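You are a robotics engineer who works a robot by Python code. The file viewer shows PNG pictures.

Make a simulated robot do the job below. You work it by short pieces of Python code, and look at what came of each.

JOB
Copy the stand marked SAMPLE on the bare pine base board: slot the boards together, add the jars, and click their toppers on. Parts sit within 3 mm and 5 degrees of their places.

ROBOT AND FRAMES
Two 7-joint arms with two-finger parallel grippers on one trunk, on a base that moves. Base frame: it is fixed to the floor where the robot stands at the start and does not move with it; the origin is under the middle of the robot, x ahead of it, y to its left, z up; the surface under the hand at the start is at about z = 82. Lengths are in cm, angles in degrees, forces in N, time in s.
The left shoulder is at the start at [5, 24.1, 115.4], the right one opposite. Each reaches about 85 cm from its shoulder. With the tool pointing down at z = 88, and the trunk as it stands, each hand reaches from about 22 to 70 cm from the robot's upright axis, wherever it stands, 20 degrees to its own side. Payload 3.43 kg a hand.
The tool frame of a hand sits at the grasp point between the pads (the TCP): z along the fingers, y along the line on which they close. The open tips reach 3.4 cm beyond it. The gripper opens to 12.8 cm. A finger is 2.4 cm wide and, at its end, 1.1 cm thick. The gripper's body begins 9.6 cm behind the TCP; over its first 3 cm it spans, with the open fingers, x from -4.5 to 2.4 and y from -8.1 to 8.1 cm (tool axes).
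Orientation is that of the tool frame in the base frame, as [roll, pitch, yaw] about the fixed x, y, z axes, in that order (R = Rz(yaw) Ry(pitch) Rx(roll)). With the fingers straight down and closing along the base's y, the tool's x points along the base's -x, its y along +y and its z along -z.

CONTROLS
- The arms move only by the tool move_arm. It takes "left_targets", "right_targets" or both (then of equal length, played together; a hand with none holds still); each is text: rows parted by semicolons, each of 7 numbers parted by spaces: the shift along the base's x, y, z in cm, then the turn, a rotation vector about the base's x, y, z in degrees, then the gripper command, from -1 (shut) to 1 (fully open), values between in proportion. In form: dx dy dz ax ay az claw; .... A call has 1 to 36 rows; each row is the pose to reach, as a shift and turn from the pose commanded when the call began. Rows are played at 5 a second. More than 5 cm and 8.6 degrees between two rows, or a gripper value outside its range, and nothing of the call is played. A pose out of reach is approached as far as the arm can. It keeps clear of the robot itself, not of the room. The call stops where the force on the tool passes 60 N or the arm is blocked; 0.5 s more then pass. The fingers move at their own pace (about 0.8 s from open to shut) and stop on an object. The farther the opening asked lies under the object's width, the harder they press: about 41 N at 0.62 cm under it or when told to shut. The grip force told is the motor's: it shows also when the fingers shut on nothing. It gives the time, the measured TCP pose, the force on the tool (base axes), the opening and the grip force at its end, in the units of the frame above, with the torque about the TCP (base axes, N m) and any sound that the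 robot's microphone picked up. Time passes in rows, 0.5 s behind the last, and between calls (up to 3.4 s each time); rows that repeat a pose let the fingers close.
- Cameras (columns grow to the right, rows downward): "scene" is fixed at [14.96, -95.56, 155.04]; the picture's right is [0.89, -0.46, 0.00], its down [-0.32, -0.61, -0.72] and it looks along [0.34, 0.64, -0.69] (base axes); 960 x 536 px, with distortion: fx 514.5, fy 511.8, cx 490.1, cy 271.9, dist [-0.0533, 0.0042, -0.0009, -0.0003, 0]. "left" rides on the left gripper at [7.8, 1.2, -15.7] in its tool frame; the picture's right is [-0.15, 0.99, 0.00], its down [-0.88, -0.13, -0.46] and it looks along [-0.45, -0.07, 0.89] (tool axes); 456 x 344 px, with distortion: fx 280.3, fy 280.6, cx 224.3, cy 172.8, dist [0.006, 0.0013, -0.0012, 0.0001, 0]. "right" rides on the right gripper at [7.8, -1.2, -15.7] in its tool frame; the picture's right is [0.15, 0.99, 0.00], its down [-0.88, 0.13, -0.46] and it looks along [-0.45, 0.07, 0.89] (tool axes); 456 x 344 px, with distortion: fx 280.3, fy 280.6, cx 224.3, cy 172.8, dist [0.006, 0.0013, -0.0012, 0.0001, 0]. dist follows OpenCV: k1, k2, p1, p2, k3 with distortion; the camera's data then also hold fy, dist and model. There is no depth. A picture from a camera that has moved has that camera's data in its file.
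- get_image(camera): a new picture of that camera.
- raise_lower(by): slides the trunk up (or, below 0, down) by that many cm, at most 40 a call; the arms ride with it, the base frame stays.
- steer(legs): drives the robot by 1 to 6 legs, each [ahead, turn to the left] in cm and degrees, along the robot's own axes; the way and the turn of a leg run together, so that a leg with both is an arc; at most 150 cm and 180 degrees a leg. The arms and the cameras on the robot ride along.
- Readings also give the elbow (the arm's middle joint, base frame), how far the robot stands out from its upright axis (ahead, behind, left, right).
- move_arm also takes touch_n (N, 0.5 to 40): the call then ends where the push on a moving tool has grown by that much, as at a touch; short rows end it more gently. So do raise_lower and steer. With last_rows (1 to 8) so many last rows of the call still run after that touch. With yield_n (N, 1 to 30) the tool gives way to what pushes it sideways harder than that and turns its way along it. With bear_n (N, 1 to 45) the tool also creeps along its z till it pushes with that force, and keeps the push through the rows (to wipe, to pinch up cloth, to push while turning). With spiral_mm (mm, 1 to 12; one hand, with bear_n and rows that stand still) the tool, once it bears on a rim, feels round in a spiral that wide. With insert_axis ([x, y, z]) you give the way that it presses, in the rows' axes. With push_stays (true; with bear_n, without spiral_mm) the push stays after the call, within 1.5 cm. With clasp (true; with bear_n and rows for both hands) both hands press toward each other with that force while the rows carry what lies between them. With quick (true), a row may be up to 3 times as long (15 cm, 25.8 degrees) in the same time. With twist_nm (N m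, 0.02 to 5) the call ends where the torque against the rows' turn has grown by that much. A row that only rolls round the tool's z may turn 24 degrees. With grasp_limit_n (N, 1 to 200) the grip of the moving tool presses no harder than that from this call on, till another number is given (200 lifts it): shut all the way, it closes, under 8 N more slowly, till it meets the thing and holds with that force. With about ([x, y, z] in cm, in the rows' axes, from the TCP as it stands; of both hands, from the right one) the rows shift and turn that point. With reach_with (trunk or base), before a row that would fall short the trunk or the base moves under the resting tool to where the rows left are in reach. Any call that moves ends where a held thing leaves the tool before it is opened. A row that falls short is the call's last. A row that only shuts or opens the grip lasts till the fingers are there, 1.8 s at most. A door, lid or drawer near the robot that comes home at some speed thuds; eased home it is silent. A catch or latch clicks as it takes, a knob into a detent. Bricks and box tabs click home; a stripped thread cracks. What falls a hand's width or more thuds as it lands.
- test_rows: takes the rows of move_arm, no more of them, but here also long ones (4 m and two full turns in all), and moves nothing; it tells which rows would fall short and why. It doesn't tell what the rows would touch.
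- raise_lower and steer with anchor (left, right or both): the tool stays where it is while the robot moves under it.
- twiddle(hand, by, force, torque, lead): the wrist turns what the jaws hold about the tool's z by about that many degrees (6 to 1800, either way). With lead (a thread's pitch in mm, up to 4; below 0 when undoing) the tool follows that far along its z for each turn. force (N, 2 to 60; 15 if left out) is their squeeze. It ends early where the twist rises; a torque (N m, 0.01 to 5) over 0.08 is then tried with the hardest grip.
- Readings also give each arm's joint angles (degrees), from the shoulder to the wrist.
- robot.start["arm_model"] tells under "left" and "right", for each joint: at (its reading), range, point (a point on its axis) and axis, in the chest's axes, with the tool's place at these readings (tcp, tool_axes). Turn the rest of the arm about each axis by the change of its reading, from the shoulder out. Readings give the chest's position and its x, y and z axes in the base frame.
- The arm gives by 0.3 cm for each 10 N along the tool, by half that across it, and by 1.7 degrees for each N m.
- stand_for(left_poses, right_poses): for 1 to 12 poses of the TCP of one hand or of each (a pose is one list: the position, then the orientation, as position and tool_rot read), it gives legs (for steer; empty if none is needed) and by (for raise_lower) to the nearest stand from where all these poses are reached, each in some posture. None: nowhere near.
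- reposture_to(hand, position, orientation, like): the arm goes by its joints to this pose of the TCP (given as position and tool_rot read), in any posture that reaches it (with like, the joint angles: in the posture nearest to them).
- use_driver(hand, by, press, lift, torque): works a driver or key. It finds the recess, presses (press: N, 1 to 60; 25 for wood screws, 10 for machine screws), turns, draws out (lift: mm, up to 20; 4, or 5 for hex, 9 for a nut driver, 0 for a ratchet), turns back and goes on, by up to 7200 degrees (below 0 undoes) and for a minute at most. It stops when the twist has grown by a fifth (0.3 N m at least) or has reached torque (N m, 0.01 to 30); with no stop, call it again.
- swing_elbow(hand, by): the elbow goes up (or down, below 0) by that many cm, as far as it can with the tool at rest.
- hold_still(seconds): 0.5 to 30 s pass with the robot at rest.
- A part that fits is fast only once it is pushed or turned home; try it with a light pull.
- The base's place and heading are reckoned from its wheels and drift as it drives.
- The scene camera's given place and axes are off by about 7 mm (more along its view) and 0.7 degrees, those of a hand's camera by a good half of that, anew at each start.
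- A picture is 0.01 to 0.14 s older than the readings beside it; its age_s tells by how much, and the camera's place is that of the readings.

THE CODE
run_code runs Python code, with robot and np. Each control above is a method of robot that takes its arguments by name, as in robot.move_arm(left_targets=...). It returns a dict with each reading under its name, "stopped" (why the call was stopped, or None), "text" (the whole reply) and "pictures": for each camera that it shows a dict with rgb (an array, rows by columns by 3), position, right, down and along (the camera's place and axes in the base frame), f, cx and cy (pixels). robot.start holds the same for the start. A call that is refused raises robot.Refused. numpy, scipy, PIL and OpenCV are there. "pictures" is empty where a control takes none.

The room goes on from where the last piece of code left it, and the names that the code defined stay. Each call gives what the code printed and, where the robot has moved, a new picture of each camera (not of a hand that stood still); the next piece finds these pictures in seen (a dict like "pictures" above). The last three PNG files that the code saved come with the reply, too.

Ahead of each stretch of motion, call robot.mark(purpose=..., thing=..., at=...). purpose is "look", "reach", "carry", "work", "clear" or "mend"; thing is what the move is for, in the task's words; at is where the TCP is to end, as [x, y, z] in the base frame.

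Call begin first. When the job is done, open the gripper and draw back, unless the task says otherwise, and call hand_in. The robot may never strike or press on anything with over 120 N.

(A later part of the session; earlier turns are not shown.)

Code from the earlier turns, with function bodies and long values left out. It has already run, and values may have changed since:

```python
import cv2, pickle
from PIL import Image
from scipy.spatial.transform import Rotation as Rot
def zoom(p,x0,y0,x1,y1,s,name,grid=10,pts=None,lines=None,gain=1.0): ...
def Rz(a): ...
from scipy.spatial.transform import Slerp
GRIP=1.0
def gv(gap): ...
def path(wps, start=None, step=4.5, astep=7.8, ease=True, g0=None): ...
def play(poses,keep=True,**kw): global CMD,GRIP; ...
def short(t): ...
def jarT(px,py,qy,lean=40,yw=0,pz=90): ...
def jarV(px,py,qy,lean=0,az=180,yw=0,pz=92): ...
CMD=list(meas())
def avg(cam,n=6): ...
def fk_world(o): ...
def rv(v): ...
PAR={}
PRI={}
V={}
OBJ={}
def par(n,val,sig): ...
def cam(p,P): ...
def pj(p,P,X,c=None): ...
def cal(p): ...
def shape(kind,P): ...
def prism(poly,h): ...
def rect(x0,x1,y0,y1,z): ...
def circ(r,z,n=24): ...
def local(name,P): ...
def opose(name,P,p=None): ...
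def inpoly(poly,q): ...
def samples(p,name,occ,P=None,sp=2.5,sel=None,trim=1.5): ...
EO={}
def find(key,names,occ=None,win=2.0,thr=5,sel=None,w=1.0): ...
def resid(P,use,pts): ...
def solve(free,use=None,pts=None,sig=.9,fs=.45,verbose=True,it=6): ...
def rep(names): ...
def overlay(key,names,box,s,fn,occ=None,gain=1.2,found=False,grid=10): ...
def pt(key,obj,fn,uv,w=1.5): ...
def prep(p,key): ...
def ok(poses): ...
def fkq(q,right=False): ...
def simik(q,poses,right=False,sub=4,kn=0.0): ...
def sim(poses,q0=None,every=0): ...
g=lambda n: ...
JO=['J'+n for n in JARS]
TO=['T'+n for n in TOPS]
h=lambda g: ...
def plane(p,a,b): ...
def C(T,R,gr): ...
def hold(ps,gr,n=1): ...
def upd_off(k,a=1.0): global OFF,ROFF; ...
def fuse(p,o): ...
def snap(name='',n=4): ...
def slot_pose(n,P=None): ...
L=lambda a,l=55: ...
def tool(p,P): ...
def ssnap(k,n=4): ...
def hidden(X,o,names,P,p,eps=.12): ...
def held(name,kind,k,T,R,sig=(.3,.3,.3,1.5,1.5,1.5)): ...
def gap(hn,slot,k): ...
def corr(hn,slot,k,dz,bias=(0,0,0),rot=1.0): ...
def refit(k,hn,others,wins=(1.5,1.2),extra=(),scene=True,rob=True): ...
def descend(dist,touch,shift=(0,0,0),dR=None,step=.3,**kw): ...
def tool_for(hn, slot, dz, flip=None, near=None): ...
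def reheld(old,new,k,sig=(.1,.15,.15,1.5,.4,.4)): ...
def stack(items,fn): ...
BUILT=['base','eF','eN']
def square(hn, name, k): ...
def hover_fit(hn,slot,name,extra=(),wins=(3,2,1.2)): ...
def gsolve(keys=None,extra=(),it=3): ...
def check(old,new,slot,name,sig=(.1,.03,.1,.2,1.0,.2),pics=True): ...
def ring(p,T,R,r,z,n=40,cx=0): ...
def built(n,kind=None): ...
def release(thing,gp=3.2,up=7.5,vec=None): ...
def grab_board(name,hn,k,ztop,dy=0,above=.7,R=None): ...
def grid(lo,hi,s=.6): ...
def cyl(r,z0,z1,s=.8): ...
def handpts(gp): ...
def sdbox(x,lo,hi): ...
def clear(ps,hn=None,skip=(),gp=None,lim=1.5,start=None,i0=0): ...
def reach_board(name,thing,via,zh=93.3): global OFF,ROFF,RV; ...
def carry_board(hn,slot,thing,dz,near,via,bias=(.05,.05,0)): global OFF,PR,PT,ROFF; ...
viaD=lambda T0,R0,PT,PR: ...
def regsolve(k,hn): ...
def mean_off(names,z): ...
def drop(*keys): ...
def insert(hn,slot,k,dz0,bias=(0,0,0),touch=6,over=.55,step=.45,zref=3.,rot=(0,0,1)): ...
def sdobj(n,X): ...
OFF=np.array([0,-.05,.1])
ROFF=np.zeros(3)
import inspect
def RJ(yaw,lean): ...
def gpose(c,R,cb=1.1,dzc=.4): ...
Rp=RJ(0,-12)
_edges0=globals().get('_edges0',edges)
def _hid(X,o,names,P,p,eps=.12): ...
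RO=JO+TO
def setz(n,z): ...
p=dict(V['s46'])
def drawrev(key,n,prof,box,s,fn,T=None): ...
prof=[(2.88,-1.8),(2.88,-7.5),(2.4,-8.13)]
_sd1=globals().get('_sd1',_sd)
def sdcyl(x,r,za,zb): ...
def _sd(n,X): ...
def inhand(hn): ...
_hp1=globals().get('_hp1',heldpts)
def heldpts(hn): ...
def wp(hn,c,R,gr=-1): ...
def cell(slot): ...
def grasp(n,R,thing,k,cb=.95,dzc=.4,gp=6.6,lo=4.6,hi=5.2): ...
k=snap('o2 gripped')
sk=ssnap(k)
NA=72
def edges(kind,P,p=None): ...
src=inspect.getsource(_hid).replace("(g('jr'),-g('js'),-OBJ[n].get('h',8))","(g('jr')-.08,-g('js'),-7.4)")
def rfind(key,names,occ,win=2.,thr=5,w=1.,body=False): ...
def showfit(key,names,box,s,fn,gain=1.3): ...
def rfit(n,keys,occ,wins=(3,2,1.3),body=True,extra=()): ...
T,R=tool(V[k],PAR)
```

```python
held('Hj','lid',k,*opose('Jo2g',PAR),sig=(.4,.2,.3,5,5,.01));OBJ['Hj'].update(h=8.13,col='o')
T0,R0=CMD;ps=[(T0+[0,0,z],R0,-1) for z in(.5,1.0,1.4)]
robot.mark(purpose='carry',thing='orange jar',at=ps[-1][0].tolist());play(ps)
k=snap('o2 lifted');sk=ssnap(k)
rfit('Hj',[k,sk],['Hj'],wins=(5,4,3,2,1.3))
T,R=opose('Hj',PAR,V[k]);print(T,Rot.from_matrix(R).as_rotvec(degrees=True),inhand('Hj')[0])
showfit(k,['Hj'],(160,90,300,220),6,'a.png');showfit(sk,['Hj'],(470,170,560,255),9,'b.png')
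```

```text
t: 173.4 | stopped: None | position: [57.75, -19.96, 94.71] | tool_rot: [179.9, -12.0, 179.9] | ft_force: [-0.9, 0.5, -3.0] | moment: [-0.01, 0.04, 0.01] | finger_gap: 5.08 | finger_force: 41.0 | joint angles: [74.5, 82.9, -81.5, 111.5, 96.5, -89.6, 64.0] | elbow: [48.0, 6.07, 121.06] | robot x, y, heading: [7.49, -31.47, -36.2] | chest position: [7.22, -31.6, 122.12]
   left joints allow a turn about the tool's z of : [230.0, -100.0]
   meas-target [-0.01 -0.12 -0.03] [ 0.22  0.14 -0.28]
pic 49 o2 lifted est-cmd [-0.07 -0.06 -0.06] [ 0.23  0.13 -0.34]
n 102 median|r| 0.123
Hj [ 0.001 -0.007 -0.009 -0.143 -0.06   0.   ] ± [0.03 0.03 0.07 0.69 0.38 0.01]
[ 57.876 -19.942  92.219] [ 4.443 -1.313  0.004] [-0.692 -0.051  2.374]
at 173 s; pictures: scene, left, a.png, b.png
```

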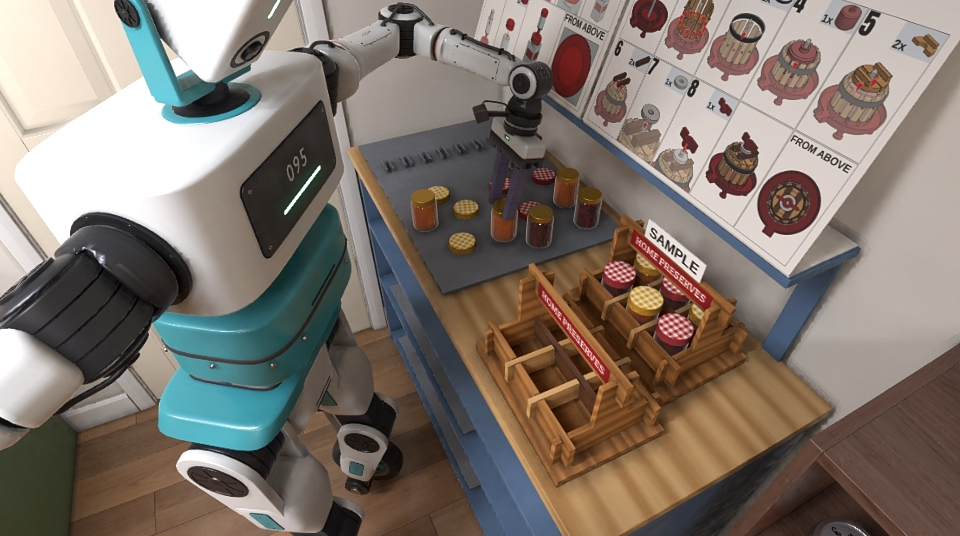

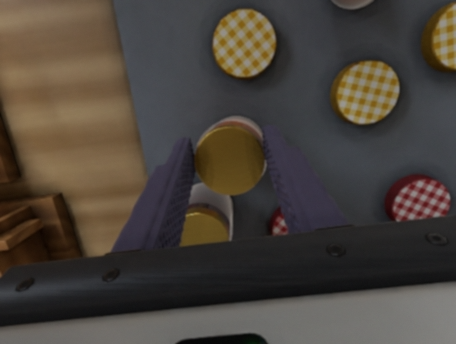

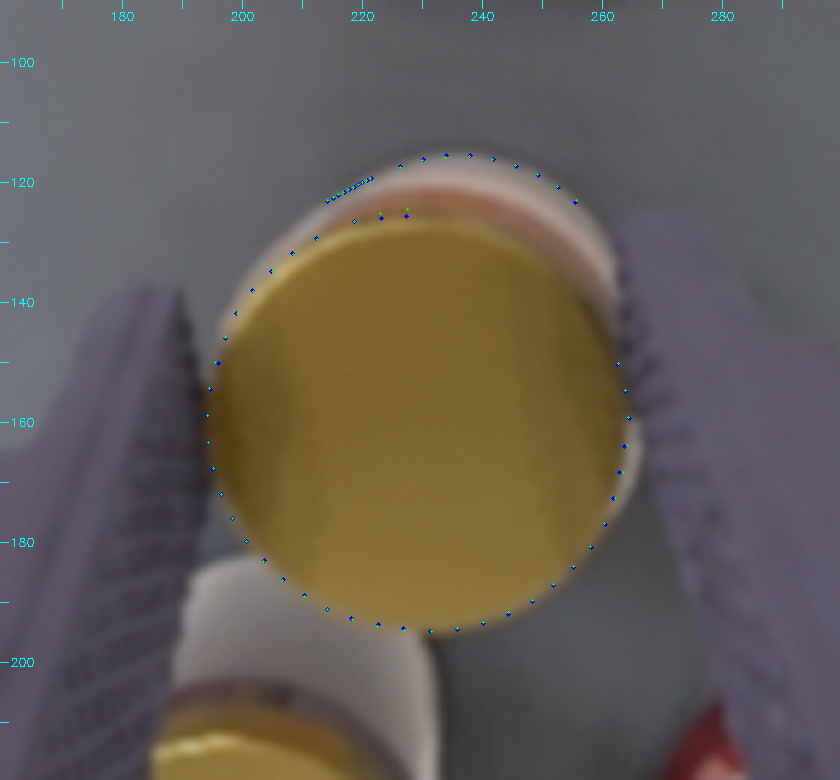

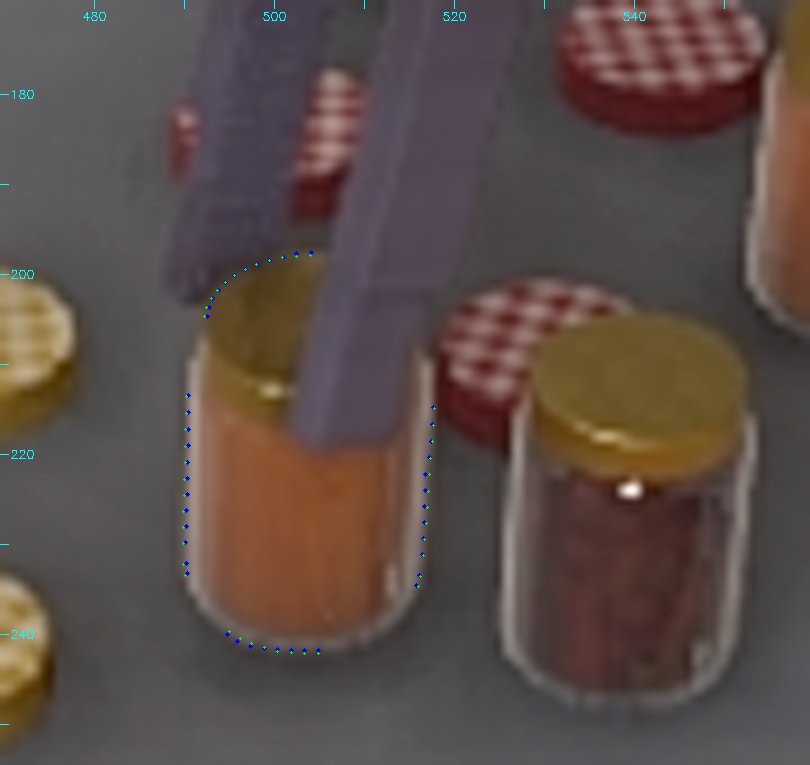

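```python
upd_off(k)
def upright(R):
    a=np.cross(R[:,2],[0,0,1.]);s=np.linalg.norm(a);return rv(a/(s+1e-12)*np.degrees(np.arcsin(s)))
T,R=opose('Hj',PAR,V[k]);Tt,Rt_=tool(V[k],PAR);Rn=upright(R)@Rt_
c=np.array([57.6,-19.7,90.93])
ps=[wp('Hj',c+[0,0,z],Rn) for z in(.7,.45,.2,-.05,-.3,-.55)];ps[0]=(ps[0][0],Slerp([0,1],Rot.from_matrix([CMD[1],ps[0][1]]))(.6).as_matrix(),-1)
robot.mark(purpose='mend',thing='orange jar',at=ps[-2][0].tolist());o=play(ps,touch_n=3.5)
o=play([(CMD[0],CMD[1],gv(6.2))])
k=snap('o2 set down');sk=ssnap(k)
par('Jo2',np.r_[c,0,0,0],[1,1,.03,.01,.01,.01]);rfit('Jo2',[k,sk],['Jo2'],wins=(5,4,3,2,1.3))
showfit(k,['Jo2'],(160,90,300,220),6,'a.png');showfit(sk,['Jo2'],(470,170,560,255),9,'b.png')
```

```text
t: 175.3 | stopped: stopped in row 6 (left hand): the force on the tool changed by as much as was asked; the commanded pose now lies on the row's line, as far along as the tool got | position: [57.52, -19.51, 93.43] | tool_rot: [-175.4, -13.2, 178.8] | ft_force: [0.8, 0.3, -2.9] | moment: [0.05, -0.01, 0.01] | finger_gap: 5.08 | finger_force: 41.0 | joint angles: [72.1, 85.8, -82.2, 110.6, 99.0, -83.8, 58.7] | elbow: [46.81, 7.09, 121.18] | robot x, y, heading: [7.49, -31.47, -36.2] | chest position: [7.21, -31.6, 122.12]
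   left joints allow a turn about the tool's z of : [230.0, -110.0]
   stopped in row 6 (left hand) : the force on the tool changed by as much as was asked; the commanded pose now lies on the row's line, as far along as the tool got
   meas-target [-0.02 -0.1   0.54] [ 0.09  0.08 -0.36]
t: 176.1 | stopped: None | position: [57.53, -19.51, 93.43] | tool_rot: [-175.4, -13.2, 178.8] | ft_force: [1.1, -0.1, -0.3] | moment: [-0.02, 0.01, 0.0] | finger_gap: 6.15 | finger_force: 0.0 | joint angles: [72.1, 85.8, -82.2, 110.5, 99.1, -83.8, 58.6] | elbow: [46.81, 7.09, 121.18] | robot x, y, heading: [7.49, -31.47, -36.2] | chest position: [7.2, -31.6, 122.13]
   left_mean force : [-0.15, -0.18, -0.24]
   right_mean force : [0.22, 0.11, 0.06]
   left joints allow a turn about the tool's z of : [230.0, -110.0]
   meas-target [0.01 0.   0.  ] [0. 0. 0.]
pic 50 o2 set down est-cmd [ 0.06  0.01 -0.05] [-0.02  0.   -0.01]
n 105 median|r| 0.148
Jo2 [ 57.67  -19.812  90.926  -0.     -0.     -0.   ] ± [0.02 0.02 0.03 0.01 0.01 0.01]
at 176 s; pictures: scene, left, a.png, b.png
```

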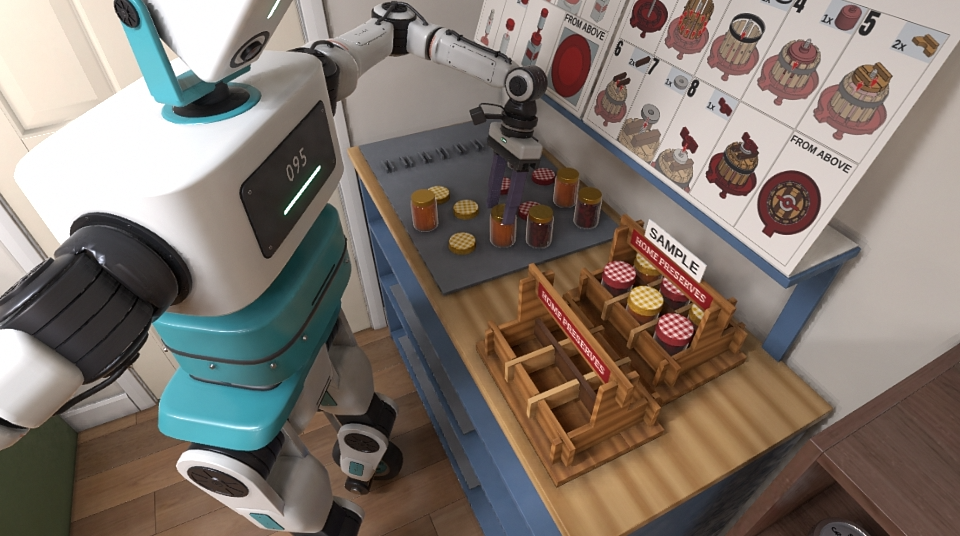

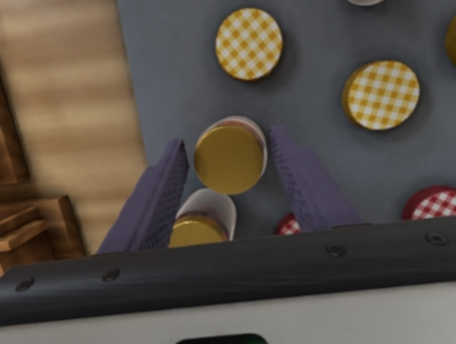

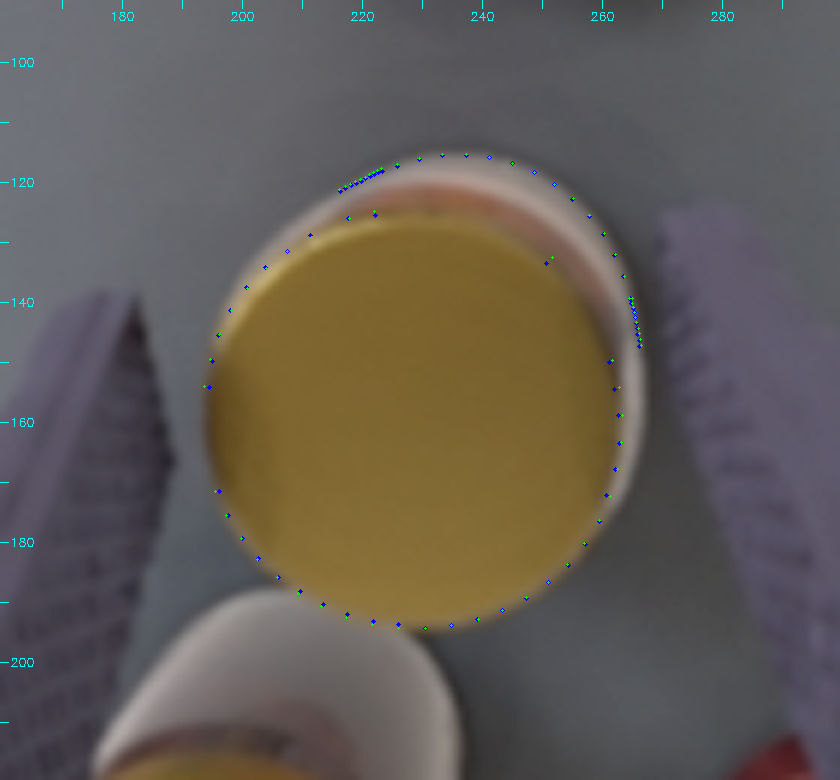

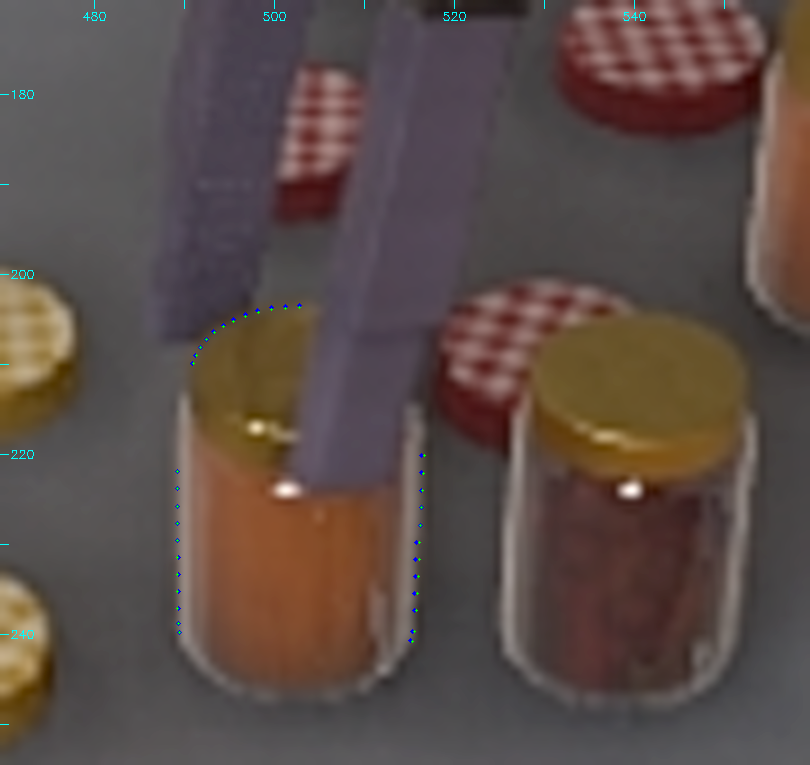

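```python
upd_off(k);print(OFF,ROFF)
Rp=RJ(3,-4);Tg=gpose(PAR['Jo2'][:3],Rp,cb=.9,dzc=.45)
ps=path([C(Tg,Rp,gv(6.2))],astep=5);clear(ps,lim=.8)
ps+=hold(ps[-1],gv(5.7))
robot.mark(purpose='mend',thing='orange jar',at=Tg.tolist());o=play(ps)
k=snap('o2 before closing');sk=ssnap(k);rfit('Jo2',[k,sk],['Jo2']);T,R=tool(V[k],PAR);print('in tool',R.T@(PAR['Jo2'][:3]-T),'tool tilt',R[:,1].round(3))
showfit(k,['Jo2'],(160,90,300,220),6,'a.png')
```

```text
[ 0.061  0.007 -0.048] [-0.024  0.003 -0.006]
CLEAR 4 {('fing', 'Jo2'): (0.32, 0)}
t: 178.2 | stopped: None | position: [57.89, -19.93, 93.32] | tool_rot: [179.9, -3.8, -176.8] | ft_force: [-0.1, 0.6, 0.5] | moment: [0.03, 0.03, -0.03] | finger_gap: 5.66 | finger_force: 0.2 | joint angles: [72.2, 85.7, -81.8, 118.5, 87.9, -83.5, 72.0] | elbow: [47.07, 7.38, 121.25] | robot x, y, heading: [7.49, -31.47, -36.2] | chest position: [7.21, -31.6, 122.13]
   left joints allow a turn about the tool's z of : [240.0, -100.0]
   meas-target [ 0.08 -0.12 -0.08] [ 0.09 -0.19  0.19]
pic 51 o2 before closing est-cmd [ 0.04 -0.06 -0.08] [ 0.12 -0.16  0.22]
n 101 median|r| 0.176
Jo2 [ 57.704 -19.775  90.916  -0.     -0.      0.   ] ± [0.02 0.02 0.03 0.01 0.01 0.01]
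in tool [-0.021  0.099  2.407] tool tilt [-0.056  0.998  0.002]
at 178 s; pictures: scene, left, a.png
```

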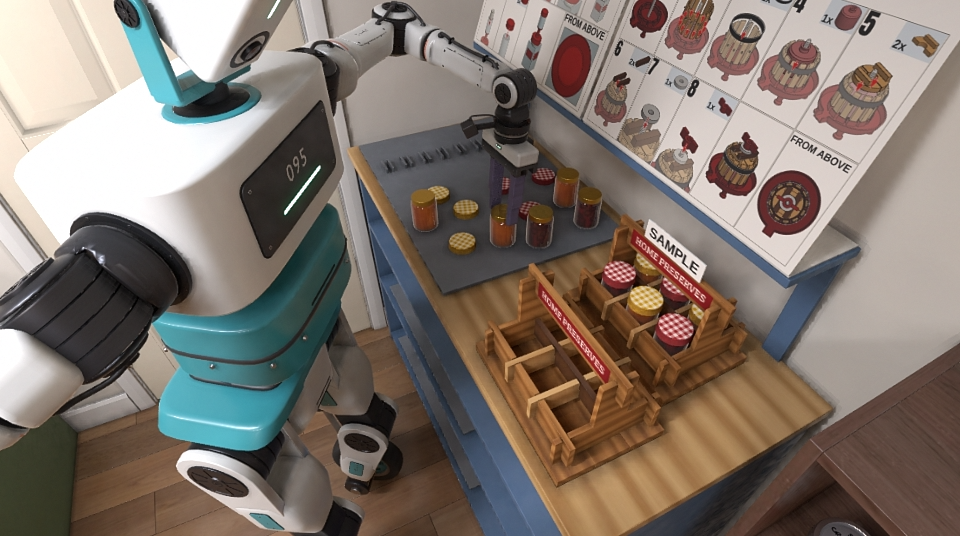

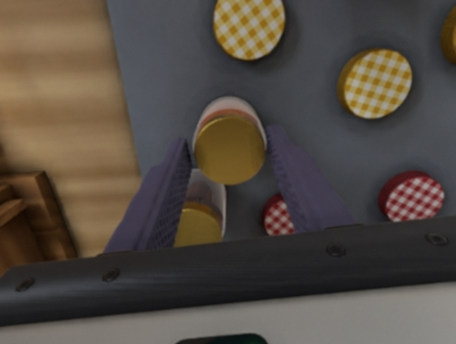

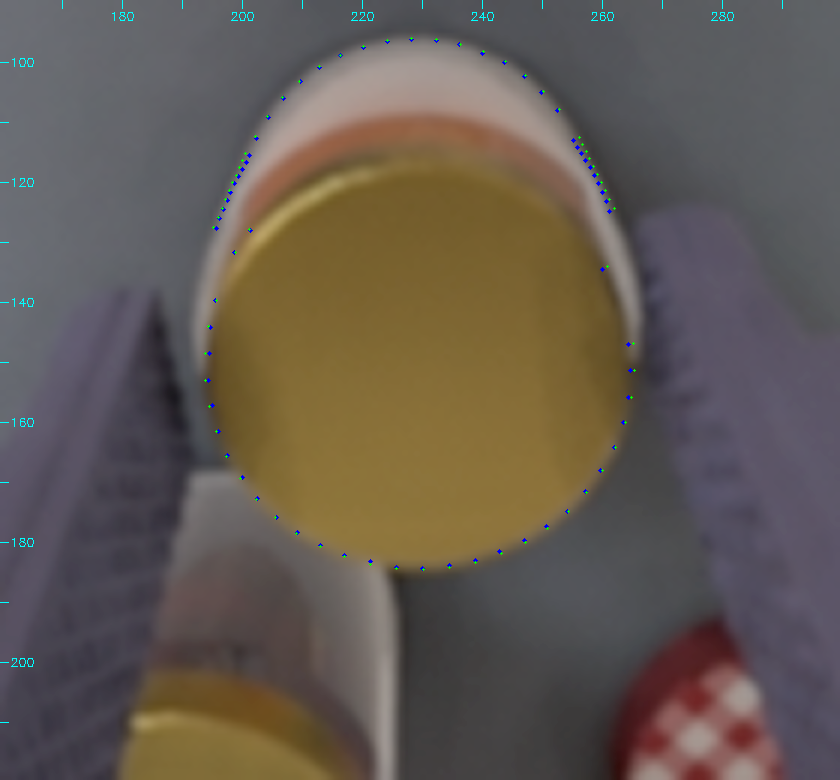

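```python
robot.mark(purpose='mend',thing='orange jar',at=CMD[0].tolist())
o=play([(CMD[0]+[0,.09,0],CMD[1],gv(5.7)),(CMD[0]+[0,.09,0],CMD[1],-1)],grasp_limit_n=7)
k=snap('o2 closed');sk=ssnap(k)
held('Hj','lid',k,*opose('Jo2',PAR),sig=(.4,.2,.3,5,5,.01));OBJ['Hj'].update(h=8.13,col='o')
rfit('Hj',[k,sk],['Hj'],wins=(5,4,3,2,1.3))
T,R=opose('Hj',PAR,V[k]);print(T,Rot.from_matrix(R).as_rotvec(degrees=True),inhand('Hj')[0])
showfit(k,['Hj'],(160,90,300,220),6,'a.png')
```

```text
t: 180.6 | stopped: None | position: [57.79, -19.71, 93.42] | tool_rot: [180.0, -3.8, -176.9] | ft_force: [0.4, -0.1, 0.8] | moment: [0.01, 0.03, 0.01] | finger_gap: 5.05 | finger_force: 8.2 | joint angles: [72.1, 86.1, -81.8, 118.7, 87.9, -83.3, 71.8] | elbow: [46.83, 7.42, 121.16] | robot x, y, heading: [7.49, -31.47, -36.2] | chest position: [7.21, -31.61, 122.13]
   left joints allow a turn about the tool's z of : [240.0, -100.0]
   meas-target [-0.02  0.01  0.02] [-0.01 -0.2   0.09]
pic 52 o2 closed est-cmd [-0.06  0.   -0.07] [ 0.01 -0.21  0.18]
n 113 median|r| 0.125
Hj [-0.04   0.058 -0.048 -0.115 -0.139 -0.   ] ± [0.05 0.02 0.07 0.39 0.45 0.01]
[ 57.664 -19.717  90.868] [-0.115 -0.139  0.   ] [-0.075  0.006  2.46 ]
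at 181 s; pictures: scene, left, a.png
```

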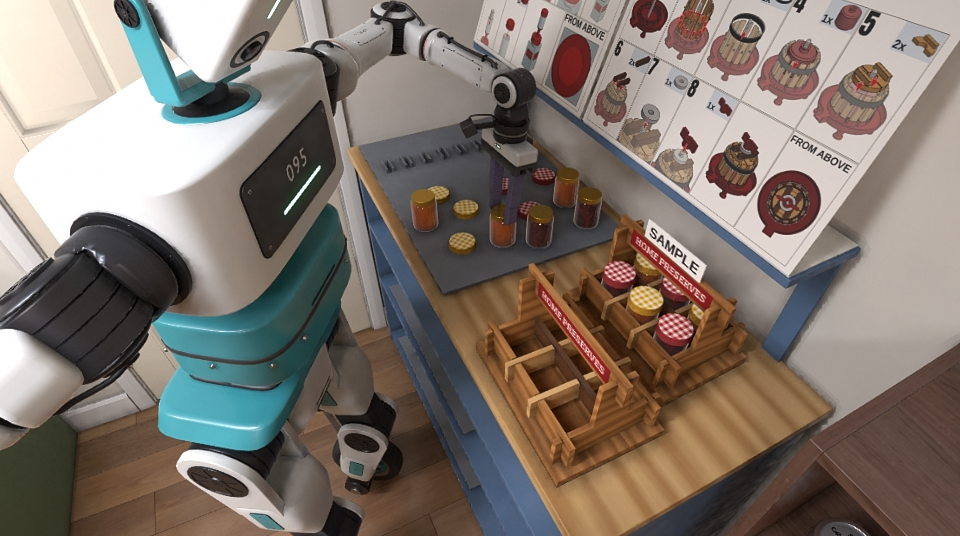

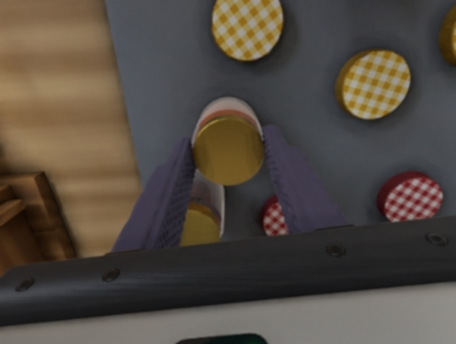

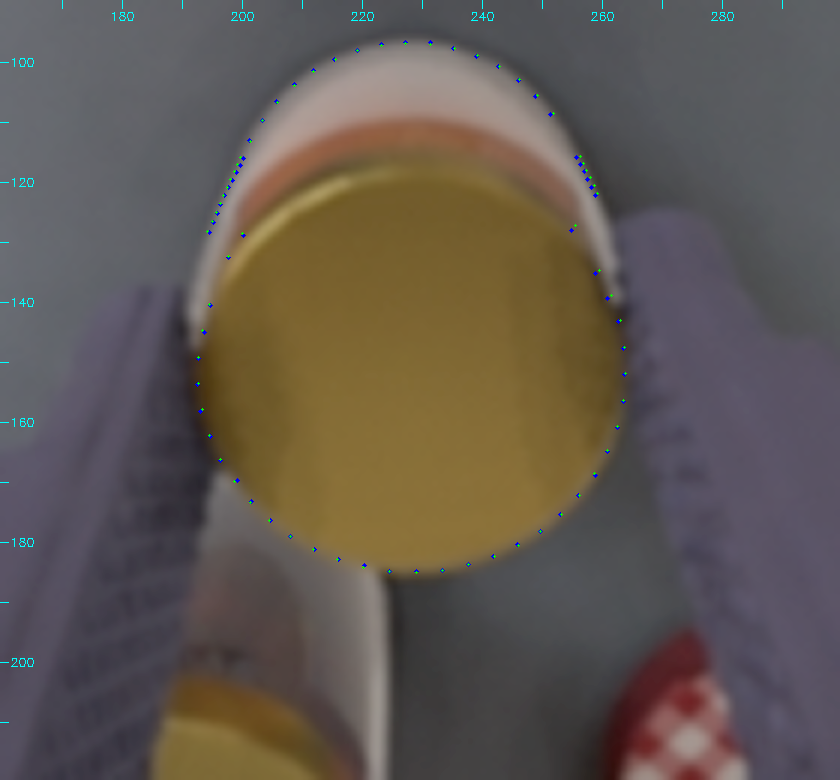

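```python
JO.remove('Jo2');upd_off(k,.5)
def target(slot):
    c,d=cell(slot);return c+d*.8
def leanof(hn,yaw):
    # tool orientation that holds the part upright, the closing axis at this yaw
    r=inhand(hn)[1];R=upright(CMDR()@r)@CMDR();y=np.degrees(np.arctan2(-R[0,1],R[1,1]));return Rz(yaw-y)@R
def CMDR(): return rv(ROFF)@CMD[1]
def cpos(hn): return CMD[0]+OFF+CMDR()@inhand(hn)[0]
c0=cpos('Hj');ct=target('tB0');Rq=leanof('Hj',18.5);print(c0,ct,Rq.round(3))
ps=path([wp('Hj',c0+[0,-.5,3],CMDR()),wp('Hj',(56.9,-36,99.2),leanof('Hj',9)),wp('Hj',(56.6,-47,99.2),leanof('Hj',14)),wp('Hj',(55.3,-58.5,99.1),Rq),wp('Hj',ct+[.45,.3,6.8],Rq)],step=4.2)
sim(ps);r=clear(ps,'Hj',i0=1);print(ok(ps))
pe=[wp('Hj',ct+[0,0,z],Rq) for z in(6.5,3,0)];clear(pe,'Hj',start=pe[0][:2],lim=1);clear(pe[-1:],gp=5.8,start=pe[-1][:2],lim=1)
```

```text
[ 57.719 -19.714  90.879] [ 52.251 -65.204  91.93 ] [[-0.946 -0.317 -0.066]
 [-0.317  0.948 -0.019]
 [ 0.068  0.003 -0.998]]
SIM n 13 err 0.0 margins [80. 24. 62. 25. 70. 17. 65.] end [ 90.   1. -85.  49.  91. -93. 103.] elbow xmax 57.0 zmin 121.0 maxstep 10.0
CLEAR 13 {('held', 'Jd2'): (1.19, 1), ('held', 'rB'): (0.78, 12), ('held', 'eN'): (1.38, 8), ('held', 'dN'): (1.14, 10), ('held', 'dF'): (0.75, 12), ('held', 's'): (0.72, 12), ('fing', 'eF'): (0.96, 12), ('fing', 's'): (1.11, 12), ('held', 'eF'): (0.81, 12), ('held', 'k'): (1.01, 12)}
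TEST 13 every row is in reach
True
CLEAR 3 {('fing', 'eF'): (0.47, 1), ('fing', 's'): (0.67, 0), ('held', 'eF'): (0.28, 1), ('held', 'rB'): (0.3, 2), ('held', 'dF'): (0.27, 1), ('held', 'k'): (0.23, 1), ('held', 's'): (0.28, 0), ('held', 'base'): (0.05, 2)}
CLEAR 1 {('fing', 'eF'): (0.48, 0), ('fing', 's'): (0.63, 0)}
at 181 s; pictures: scene
```

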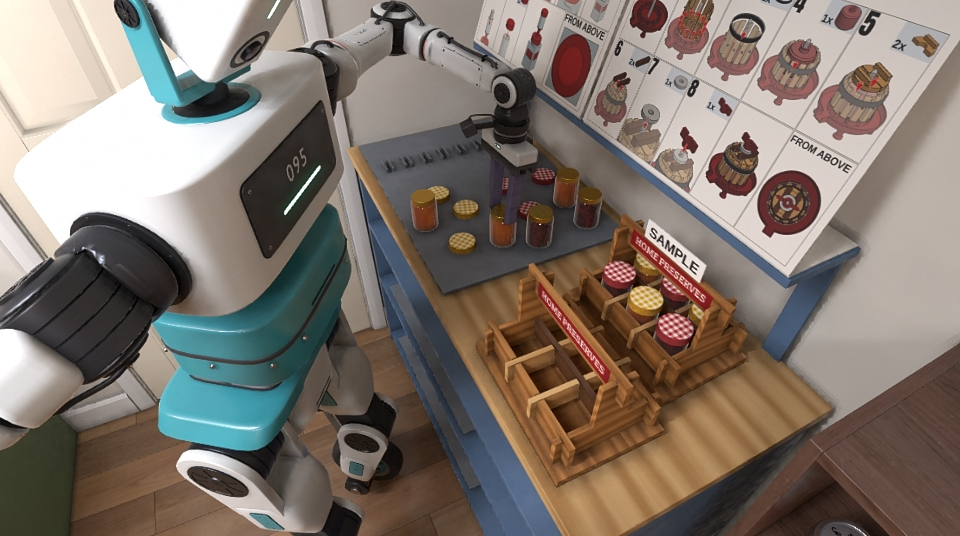

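```python
def soft(ps,f=.7):
    a,b=ps[-2],ps[-1];return ps[:-1]+[(a[0]+(b[0]-a[0])*f,rv(f*Rot.from_matrix(b[1]@a[1].T).as_rotvec(degrees=True))@a[1],b[2]),b]
robot.mark(purpose='carry',thing='orange jar',at=ps[-1][0].tolist());o=play(soft(ps),grasp_limit_n=25)
def jcheck(hn,slot,name,body=True,pics=True):
    k=snap(name);sk=ssnap(k);PRI['p'+k]=(np.zeros(6),np.array([.06]*3+[.06]*3));occ=[hn]+BUILT+INS
    for win in(3,2,1.2):
        for key in(k,sk):
            find(key,BUILT,occ=occ,win=min(win,2.));rfind(key,[hn],occ,win=win if key==k else min(win,2.),body=body)
        solve(['p'+k,hn],use=[u for u in EO if u[0] in(k,sk) and u[1] in BUILT+[hn]],it=4,verbose=win<1.5)
    rep(['p'+k,hn]);T,R=opose(hn,PAR,V[k]);ct=target(slot)
    print('top-target',(T-ct).round(2),'bottom-target',(T-R[:,2]*OBJ[hn]['h']-ct).round(2)[:2],'tilt',np.degrees(R[:2,2]).round(2),'in tool',inhand(hn)[0].round(2))
    if pics: showfit(k,[hn]+BUILT,(100,0,380,260),3,'a.png');showfit(sk,[hn]+BUILT,(465,260,690,500),4,'b.png')
    return k
INS=[]
k=jcheck('Hj','tB0','o2 over tB0')
```

```text
t: 183.9 | stopped: None | position: [52.77, -64.77, 101.4] | tool_rot: [179.9, -4.1, -161.4] | ft_force: [0.8, -0.2, -2.8] | moment: [-0.02, -0.03, -0.01] | finger_gap: 5.05 | finger_force: 23.1 | joint angles: [88.3, 0.4, -79.9, 49.1, 86.0, -95.7, 103.3] | elbow: [49.38, -34.78, 121.42] | robot x, y, heading: [7.49, -31.47, -36.2] | chest position: [7.13, -31.75, 122.34]
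   left joints allow a turn about the tool's z of : [270.0, -70.0]
   meas-target [-0.02  0.12  0.15] [-0.11  0.06  0.18]
pic 53 o2 over tB0 est-cmd [0.01 0.07 0.1 ] [-0.03  0.02  0.17]
n 2180 median|r| 0.172
p53 [ 0.055  0.004 -0.029 -0.044  0.082  0.054] ± [0.01 0.01 0.02 0.04 0.03 0.03]
Hj [ 0.004  0.059 -0.088 -0.12   0.074  0.   ] ± [0.04 0.02 0.07 0.45 0.6  0.01]
top-target [0.55 0.38 6.89] bottom-target [0.49 0.36] tilt [0.41 0.13] in tool [-0.12  0.    2.5 ]
at 184 s; pictures: scene, left, a.png, b.png
```

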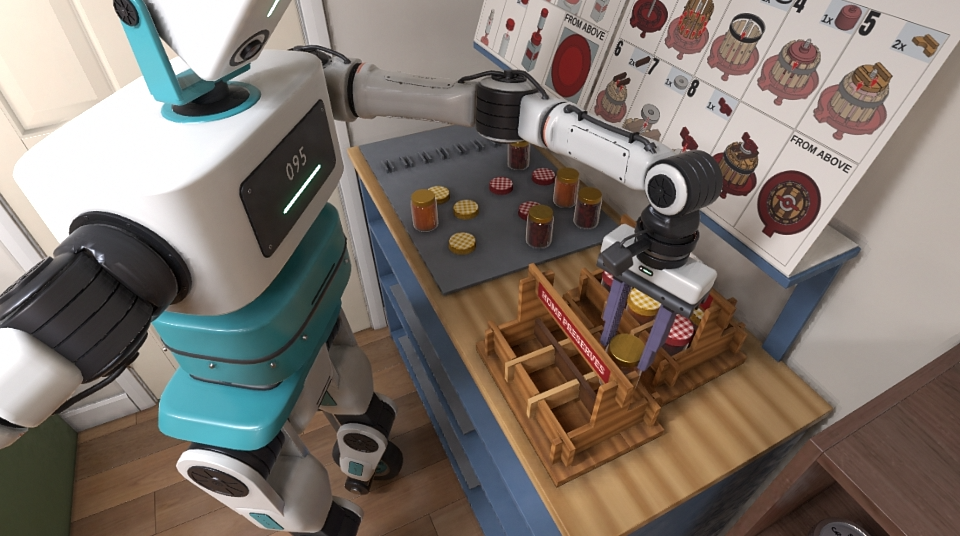

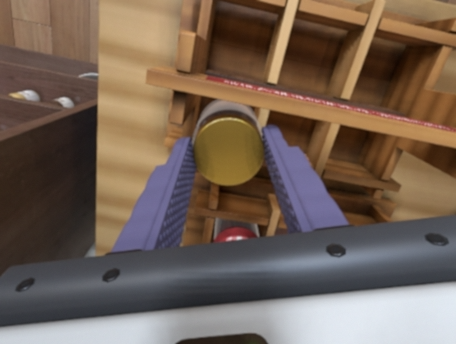

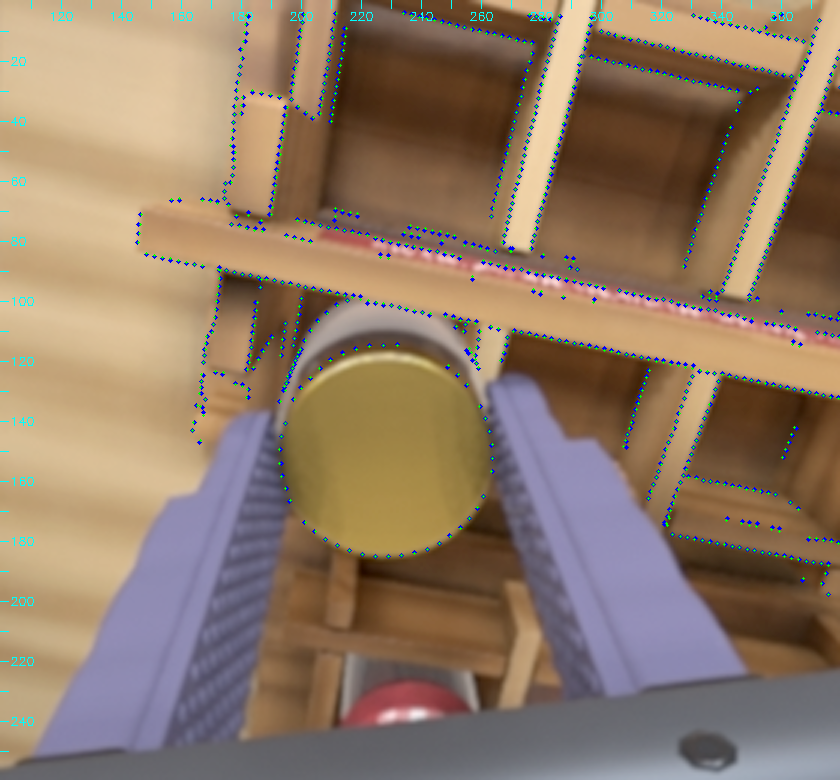

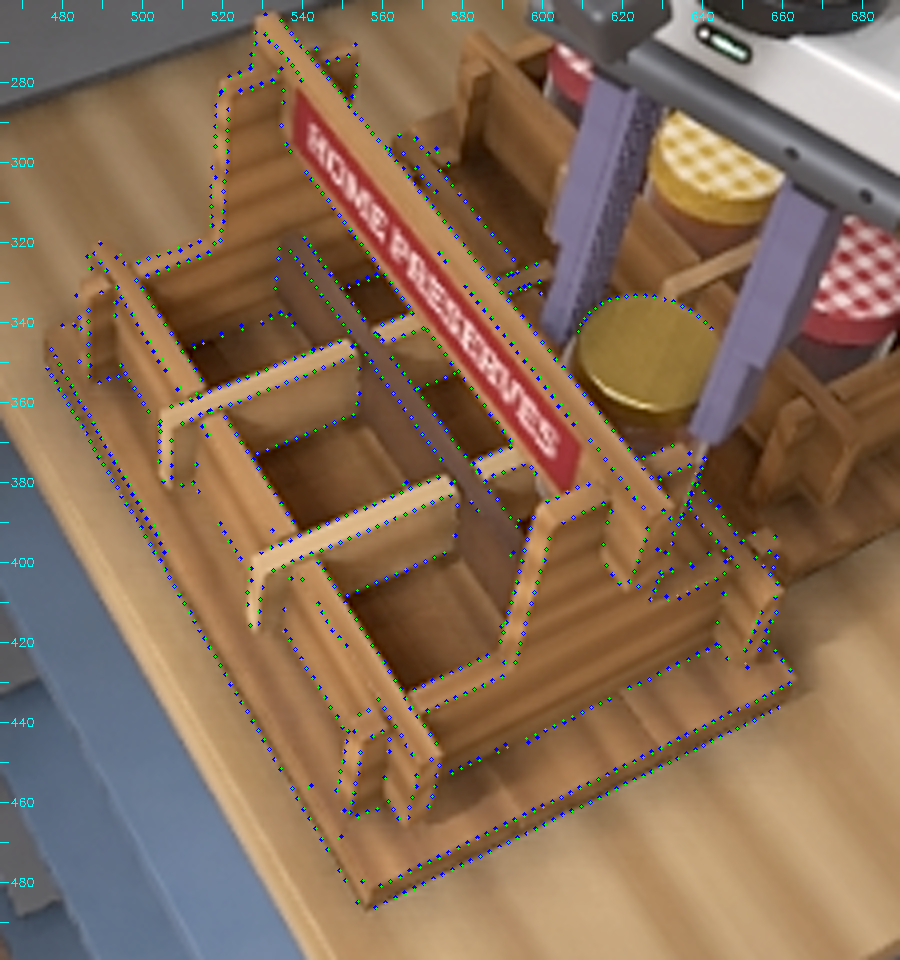

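```python
def lower(hn,slot,k,thing,touch=4.5,over=.5,step=.75,bias=(0,0,0),rot=.7,ct=None,purpose='carry',**kw):
    T,R=opose(hn,PAR,V[k]);Tt,Rt_=tool(V[k],PAR);ct=target(slot) if ct is None else ct
    dR=rv(rot*Rot.from_matrix(upright(R)).as_rotvec(degrees=True));m=T-R[:,2]*OBJ[hn]['h']/2;dz=T[2]-ct[2]
    Tn=np.r_[ct[:2],m[2]]+np.array(bias)+dR@(Tt-m);Tc=CMD[0]+Tn-Tt;Rc_=dR@CMD[1]
    zs=list(np.arange(.2,dz-.7,step))+list(np.arange(max(dz-.6,.3),dz+over+.01,.3))
    ps=[(Tc-[0,0,z],Rc_,GRIP) for z in zs];z0=last['left_position'][2]
    robot.mark(purpose=purpose,thing=thing,at=(Tc-[0,0,dz]).tolist());o=play(ps,touch_n=touch,**kw);print('   sank',round(z0-o['left_position'][2],2),'of',round(dz,2));return o
o=lower('Hj','tB0',k,'orange jar')
k=jcheck('Hj','tB0','o2 in tB0')
```

```text
t: 187.5 | stopped: None | position: [52.12, -65.32, 94.11] | tool_rot: [179.8, -4.1, -161.4] | ft_force: [0.2, 0.2, 0.5] | moment: [0.05, -0.02, 0.02] | finger_gap: 5.05 | finger_force: 22.9 | joint angles: [82.5, -0.7, -83.8, 47.8, 84.2, -88.9, 102.8] | elbow: [48.83, -35.54, 118.16] | robot x, y, heading: [7.49, -31.47, -36.2] | chest position: [7.15, -31.76, 122.05]
   left joints allow a turn about the tool's z of : [270.0, -70.0]
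   meas-target [-0.12 -0.05  0.05] [-0.1   0.38  0.17]
   sank 7.29 of 6.89
pic 54 o2 in tB0 est-cmd [-0.04 -0.03  0.08] [-0.09  0.33  0.17]
n 2122 median|r| 0.168
p54 [ 0.053  0.047  0.045 -0.027  0.098  0.012] ± [0.   0.   0.01 0.04 0.03 0.03]
Hj [-0.014  0.086 -0.052 -1.413 -0.338 -0.   ] ± [0.11 0.05 0.18 2.77 3.53 0.01]
top-target [-0.08 -0.04 -0.21] bottom-target [-0.04 -0.21] tilt [-0.29  1.21] in tool [-0.1   0.03  2.46]
at 188 s; pictures: scene, left, a.png, b.png
```

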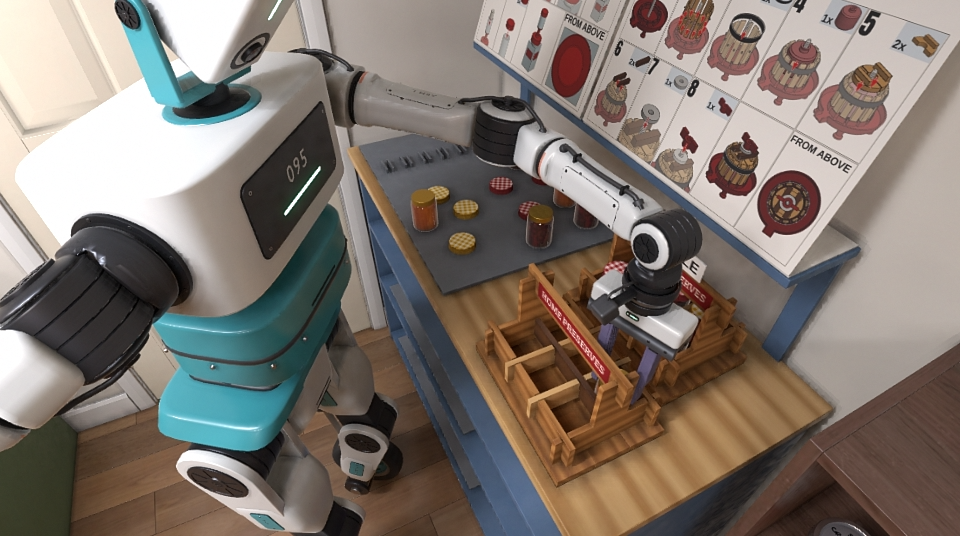

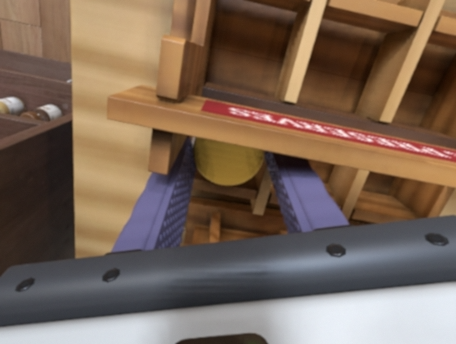

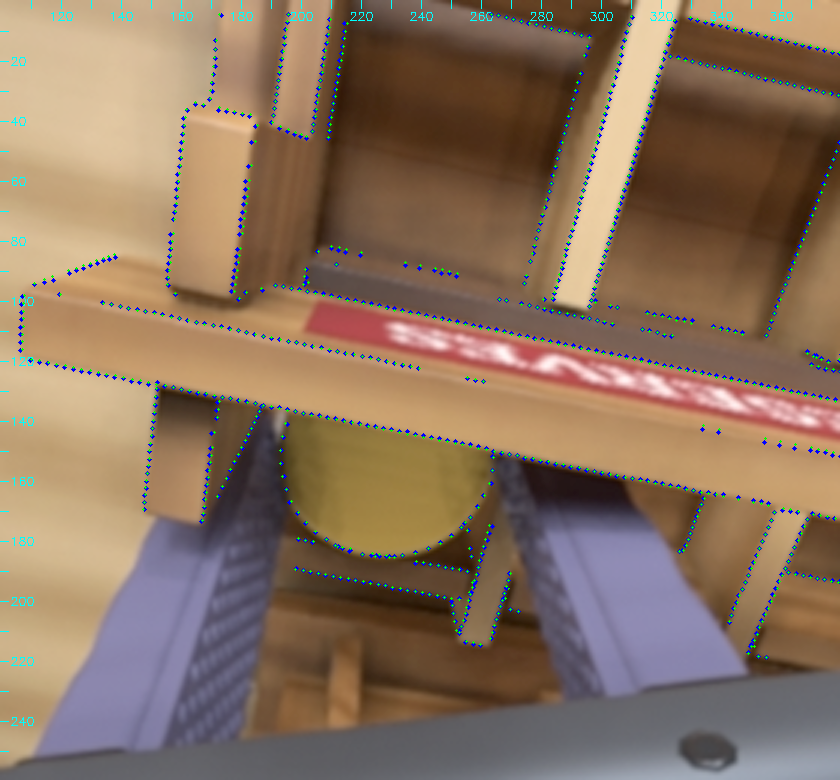

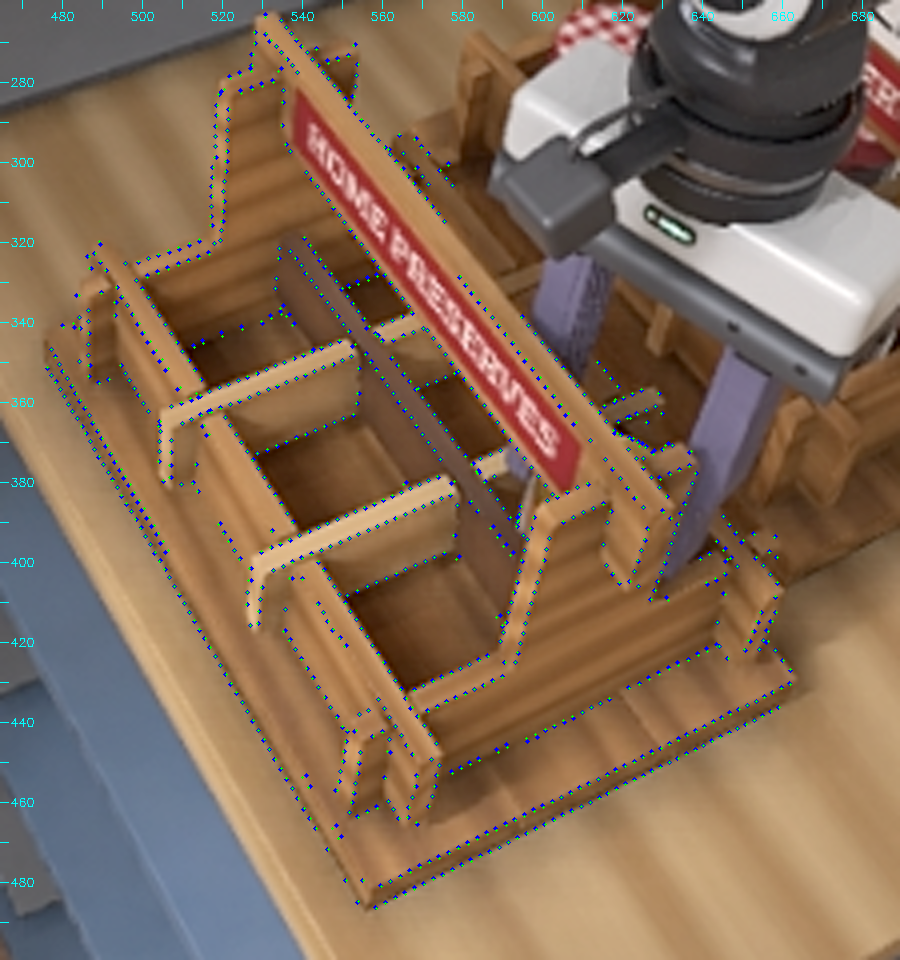

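```python
PAR['jh'][:]=7.95
def cell(slot):
    T,R=slot_pose(slot);j=int(slot[2]);ys=['eF','dF','dN','eN'][j:j+2];xs=['k','r'+slot[1]]
    d=np.zeros(3)
    for ax,ns in((0,xs),(1,ys)):
        for n in ns:
            Tn,Rn=opose(n,PAR);T0,R0=slot_pose(n);u=(T-T0)@R0[:,0];pn=Tn+Rn@[u,0,5];p0=T0+R0@[u,0,5];d+=R[:,ax]*((pn-p0)@R[:,ax])/2
    return T-R[:,2]*(PAR['tz'][0]-PAR['jh'][0]),d
def placed(hn,slot,k,col):
    n='P'+slot;T,R=opose(hn,PAR,V[k]);par(n,np.r_[T[:2],target(slot)[2],0,0,0],[.2,.2,.1,.01,.01,.01]);OBJ[n]=dict(kind='lid',mode='w',pose=n,h=8.,col=col);INS.append(n);JO.append(n)
placed('Hj','tB0',k,'o');upd_off(k)
T0,R0=CMD
Rp=RJ(-2,0);Tg=gpose(PAR['Jd2'][:3],Rp,.9,.45);Th=Tg-3.2*Rp[:,2]
p1=[(T0,R0,gv(5.75)),(T0+[.15,0,1.2],R0,gv(5.75)),(T0+[1.2,.6,3],R0,gv(5.75))]
clear(p1,lim=1)
p2=path([((56.5,-57,99.3),RJ(13,-3),gv(5.75)),((59,-38,99.6),RJ(3,-1),gv(6.4)),((63.5,-26,98.2),Rp,gv(6.4)),C(Th,Rp,gv(6.4))],start=p1[-1][:2],g0=gv(5.75))
r=clear(p2,start=p1[-1][:2],lim=2);sim(p1+p2);assert all(v[0]>.8 for v in r.values())
robot.mark(purpose='clear',thing='orange jar',at=p1[-1][0].tolist());play(p1)
robot.mark(purpose='reach',thing='dark jar',at=Th.tolist());play(p2)
def look(n,name,others=(),body=True):
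    k=snap(name);sk=ssnap(k);rfit(n,[k,sk],JO+TO,body=body);T,R=tool(V[k],PAR);print('in tool',(R.T@(PAR[n][:3]-T)).round(2))
    showfit(k,[n],(140,50,320,230),4,'a.png');return k
k=look('Jd2','over d2')
```

```text
CLEAR 3 {('fing', 'eF'): (0.39, 0), ('fing', 'dF'): (0.69, 0), ('fing', 'k'): (0.95, 0), ('fing', 's'): (0.57, 0), ('fing', 'PtB0'): (0.27, 1)}
CLEAR 11 {}
SIM n 14 err 0.0 margins [84. 22. 62. 37. 75. 20. 69.] end [ 82.  76. -85. 106.  87. -88.  64.] elbow xmax 57.0 zmin 118.0 maxstep 10.0
t: 188.9 | stopped: None | position: [53.55, -64.71, 97.18] | tool_rot: [179.8, -3.8, -161.5] | ft_force: [0.6, -0.1, -0.4] | moment: [0.02, 0.01, 0.0] | finger_gap: 5.72 | finger_force: 0.0 | joint angles: [85.1, 0.7, -82.0, 48.3, 84.8, -92.1, 101.9] | elbow: [49.36, -34.67, 119.82] | robot x, y, heading: [7.49, -31.47, -36.2] | chest position: [7.15, -31.77, 122.04]
   left joints allow a turn about the tool's z of : [270.0, -70.0]
   meas-target [ 0.11 -0.04  0.12] [-0.01  0.09  0.07]
t: 191.6 | stopped: None | position: [64.47, -23.28, 96.48] | tool_rot: [-179.9, 0.3, 178.1] | ft_force: [0.0, 0.0, -0.3] | moment: [-0.04, 0.01, -0.03] | finger_gap: 6.43 | finger_force: 0.0 | joint angles: [74.9, 75.9, -76.8, 106.3, 85.8, -89.5, 64.1] | elbow: [50.17, 3.12, 120.62] | robot x, y, heading: [7.49, -31.47, -36.2] | chest position: [7.09, -31.61, 122.41]
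   left joints allow a turn about the tool's z of : [230.0, -100.0]
   meas-target [-0.    0.23  0.04] [-0.22  0.13  0.28]
pic 55 over d2 est-cmd [-0.06  0.22  0.05] [-0.14  0.11  0.22]
n 138 median|r| 0.164
Jd2 [ 64.491 -23.506  90.919   0.     -0.      0.   ] ± [0.02 0.02 0.03 0.01 0.01 0.01]
in tool [-0.05 -0.21  5.56]
at 192 s; pictures: scene, left, a.png
```

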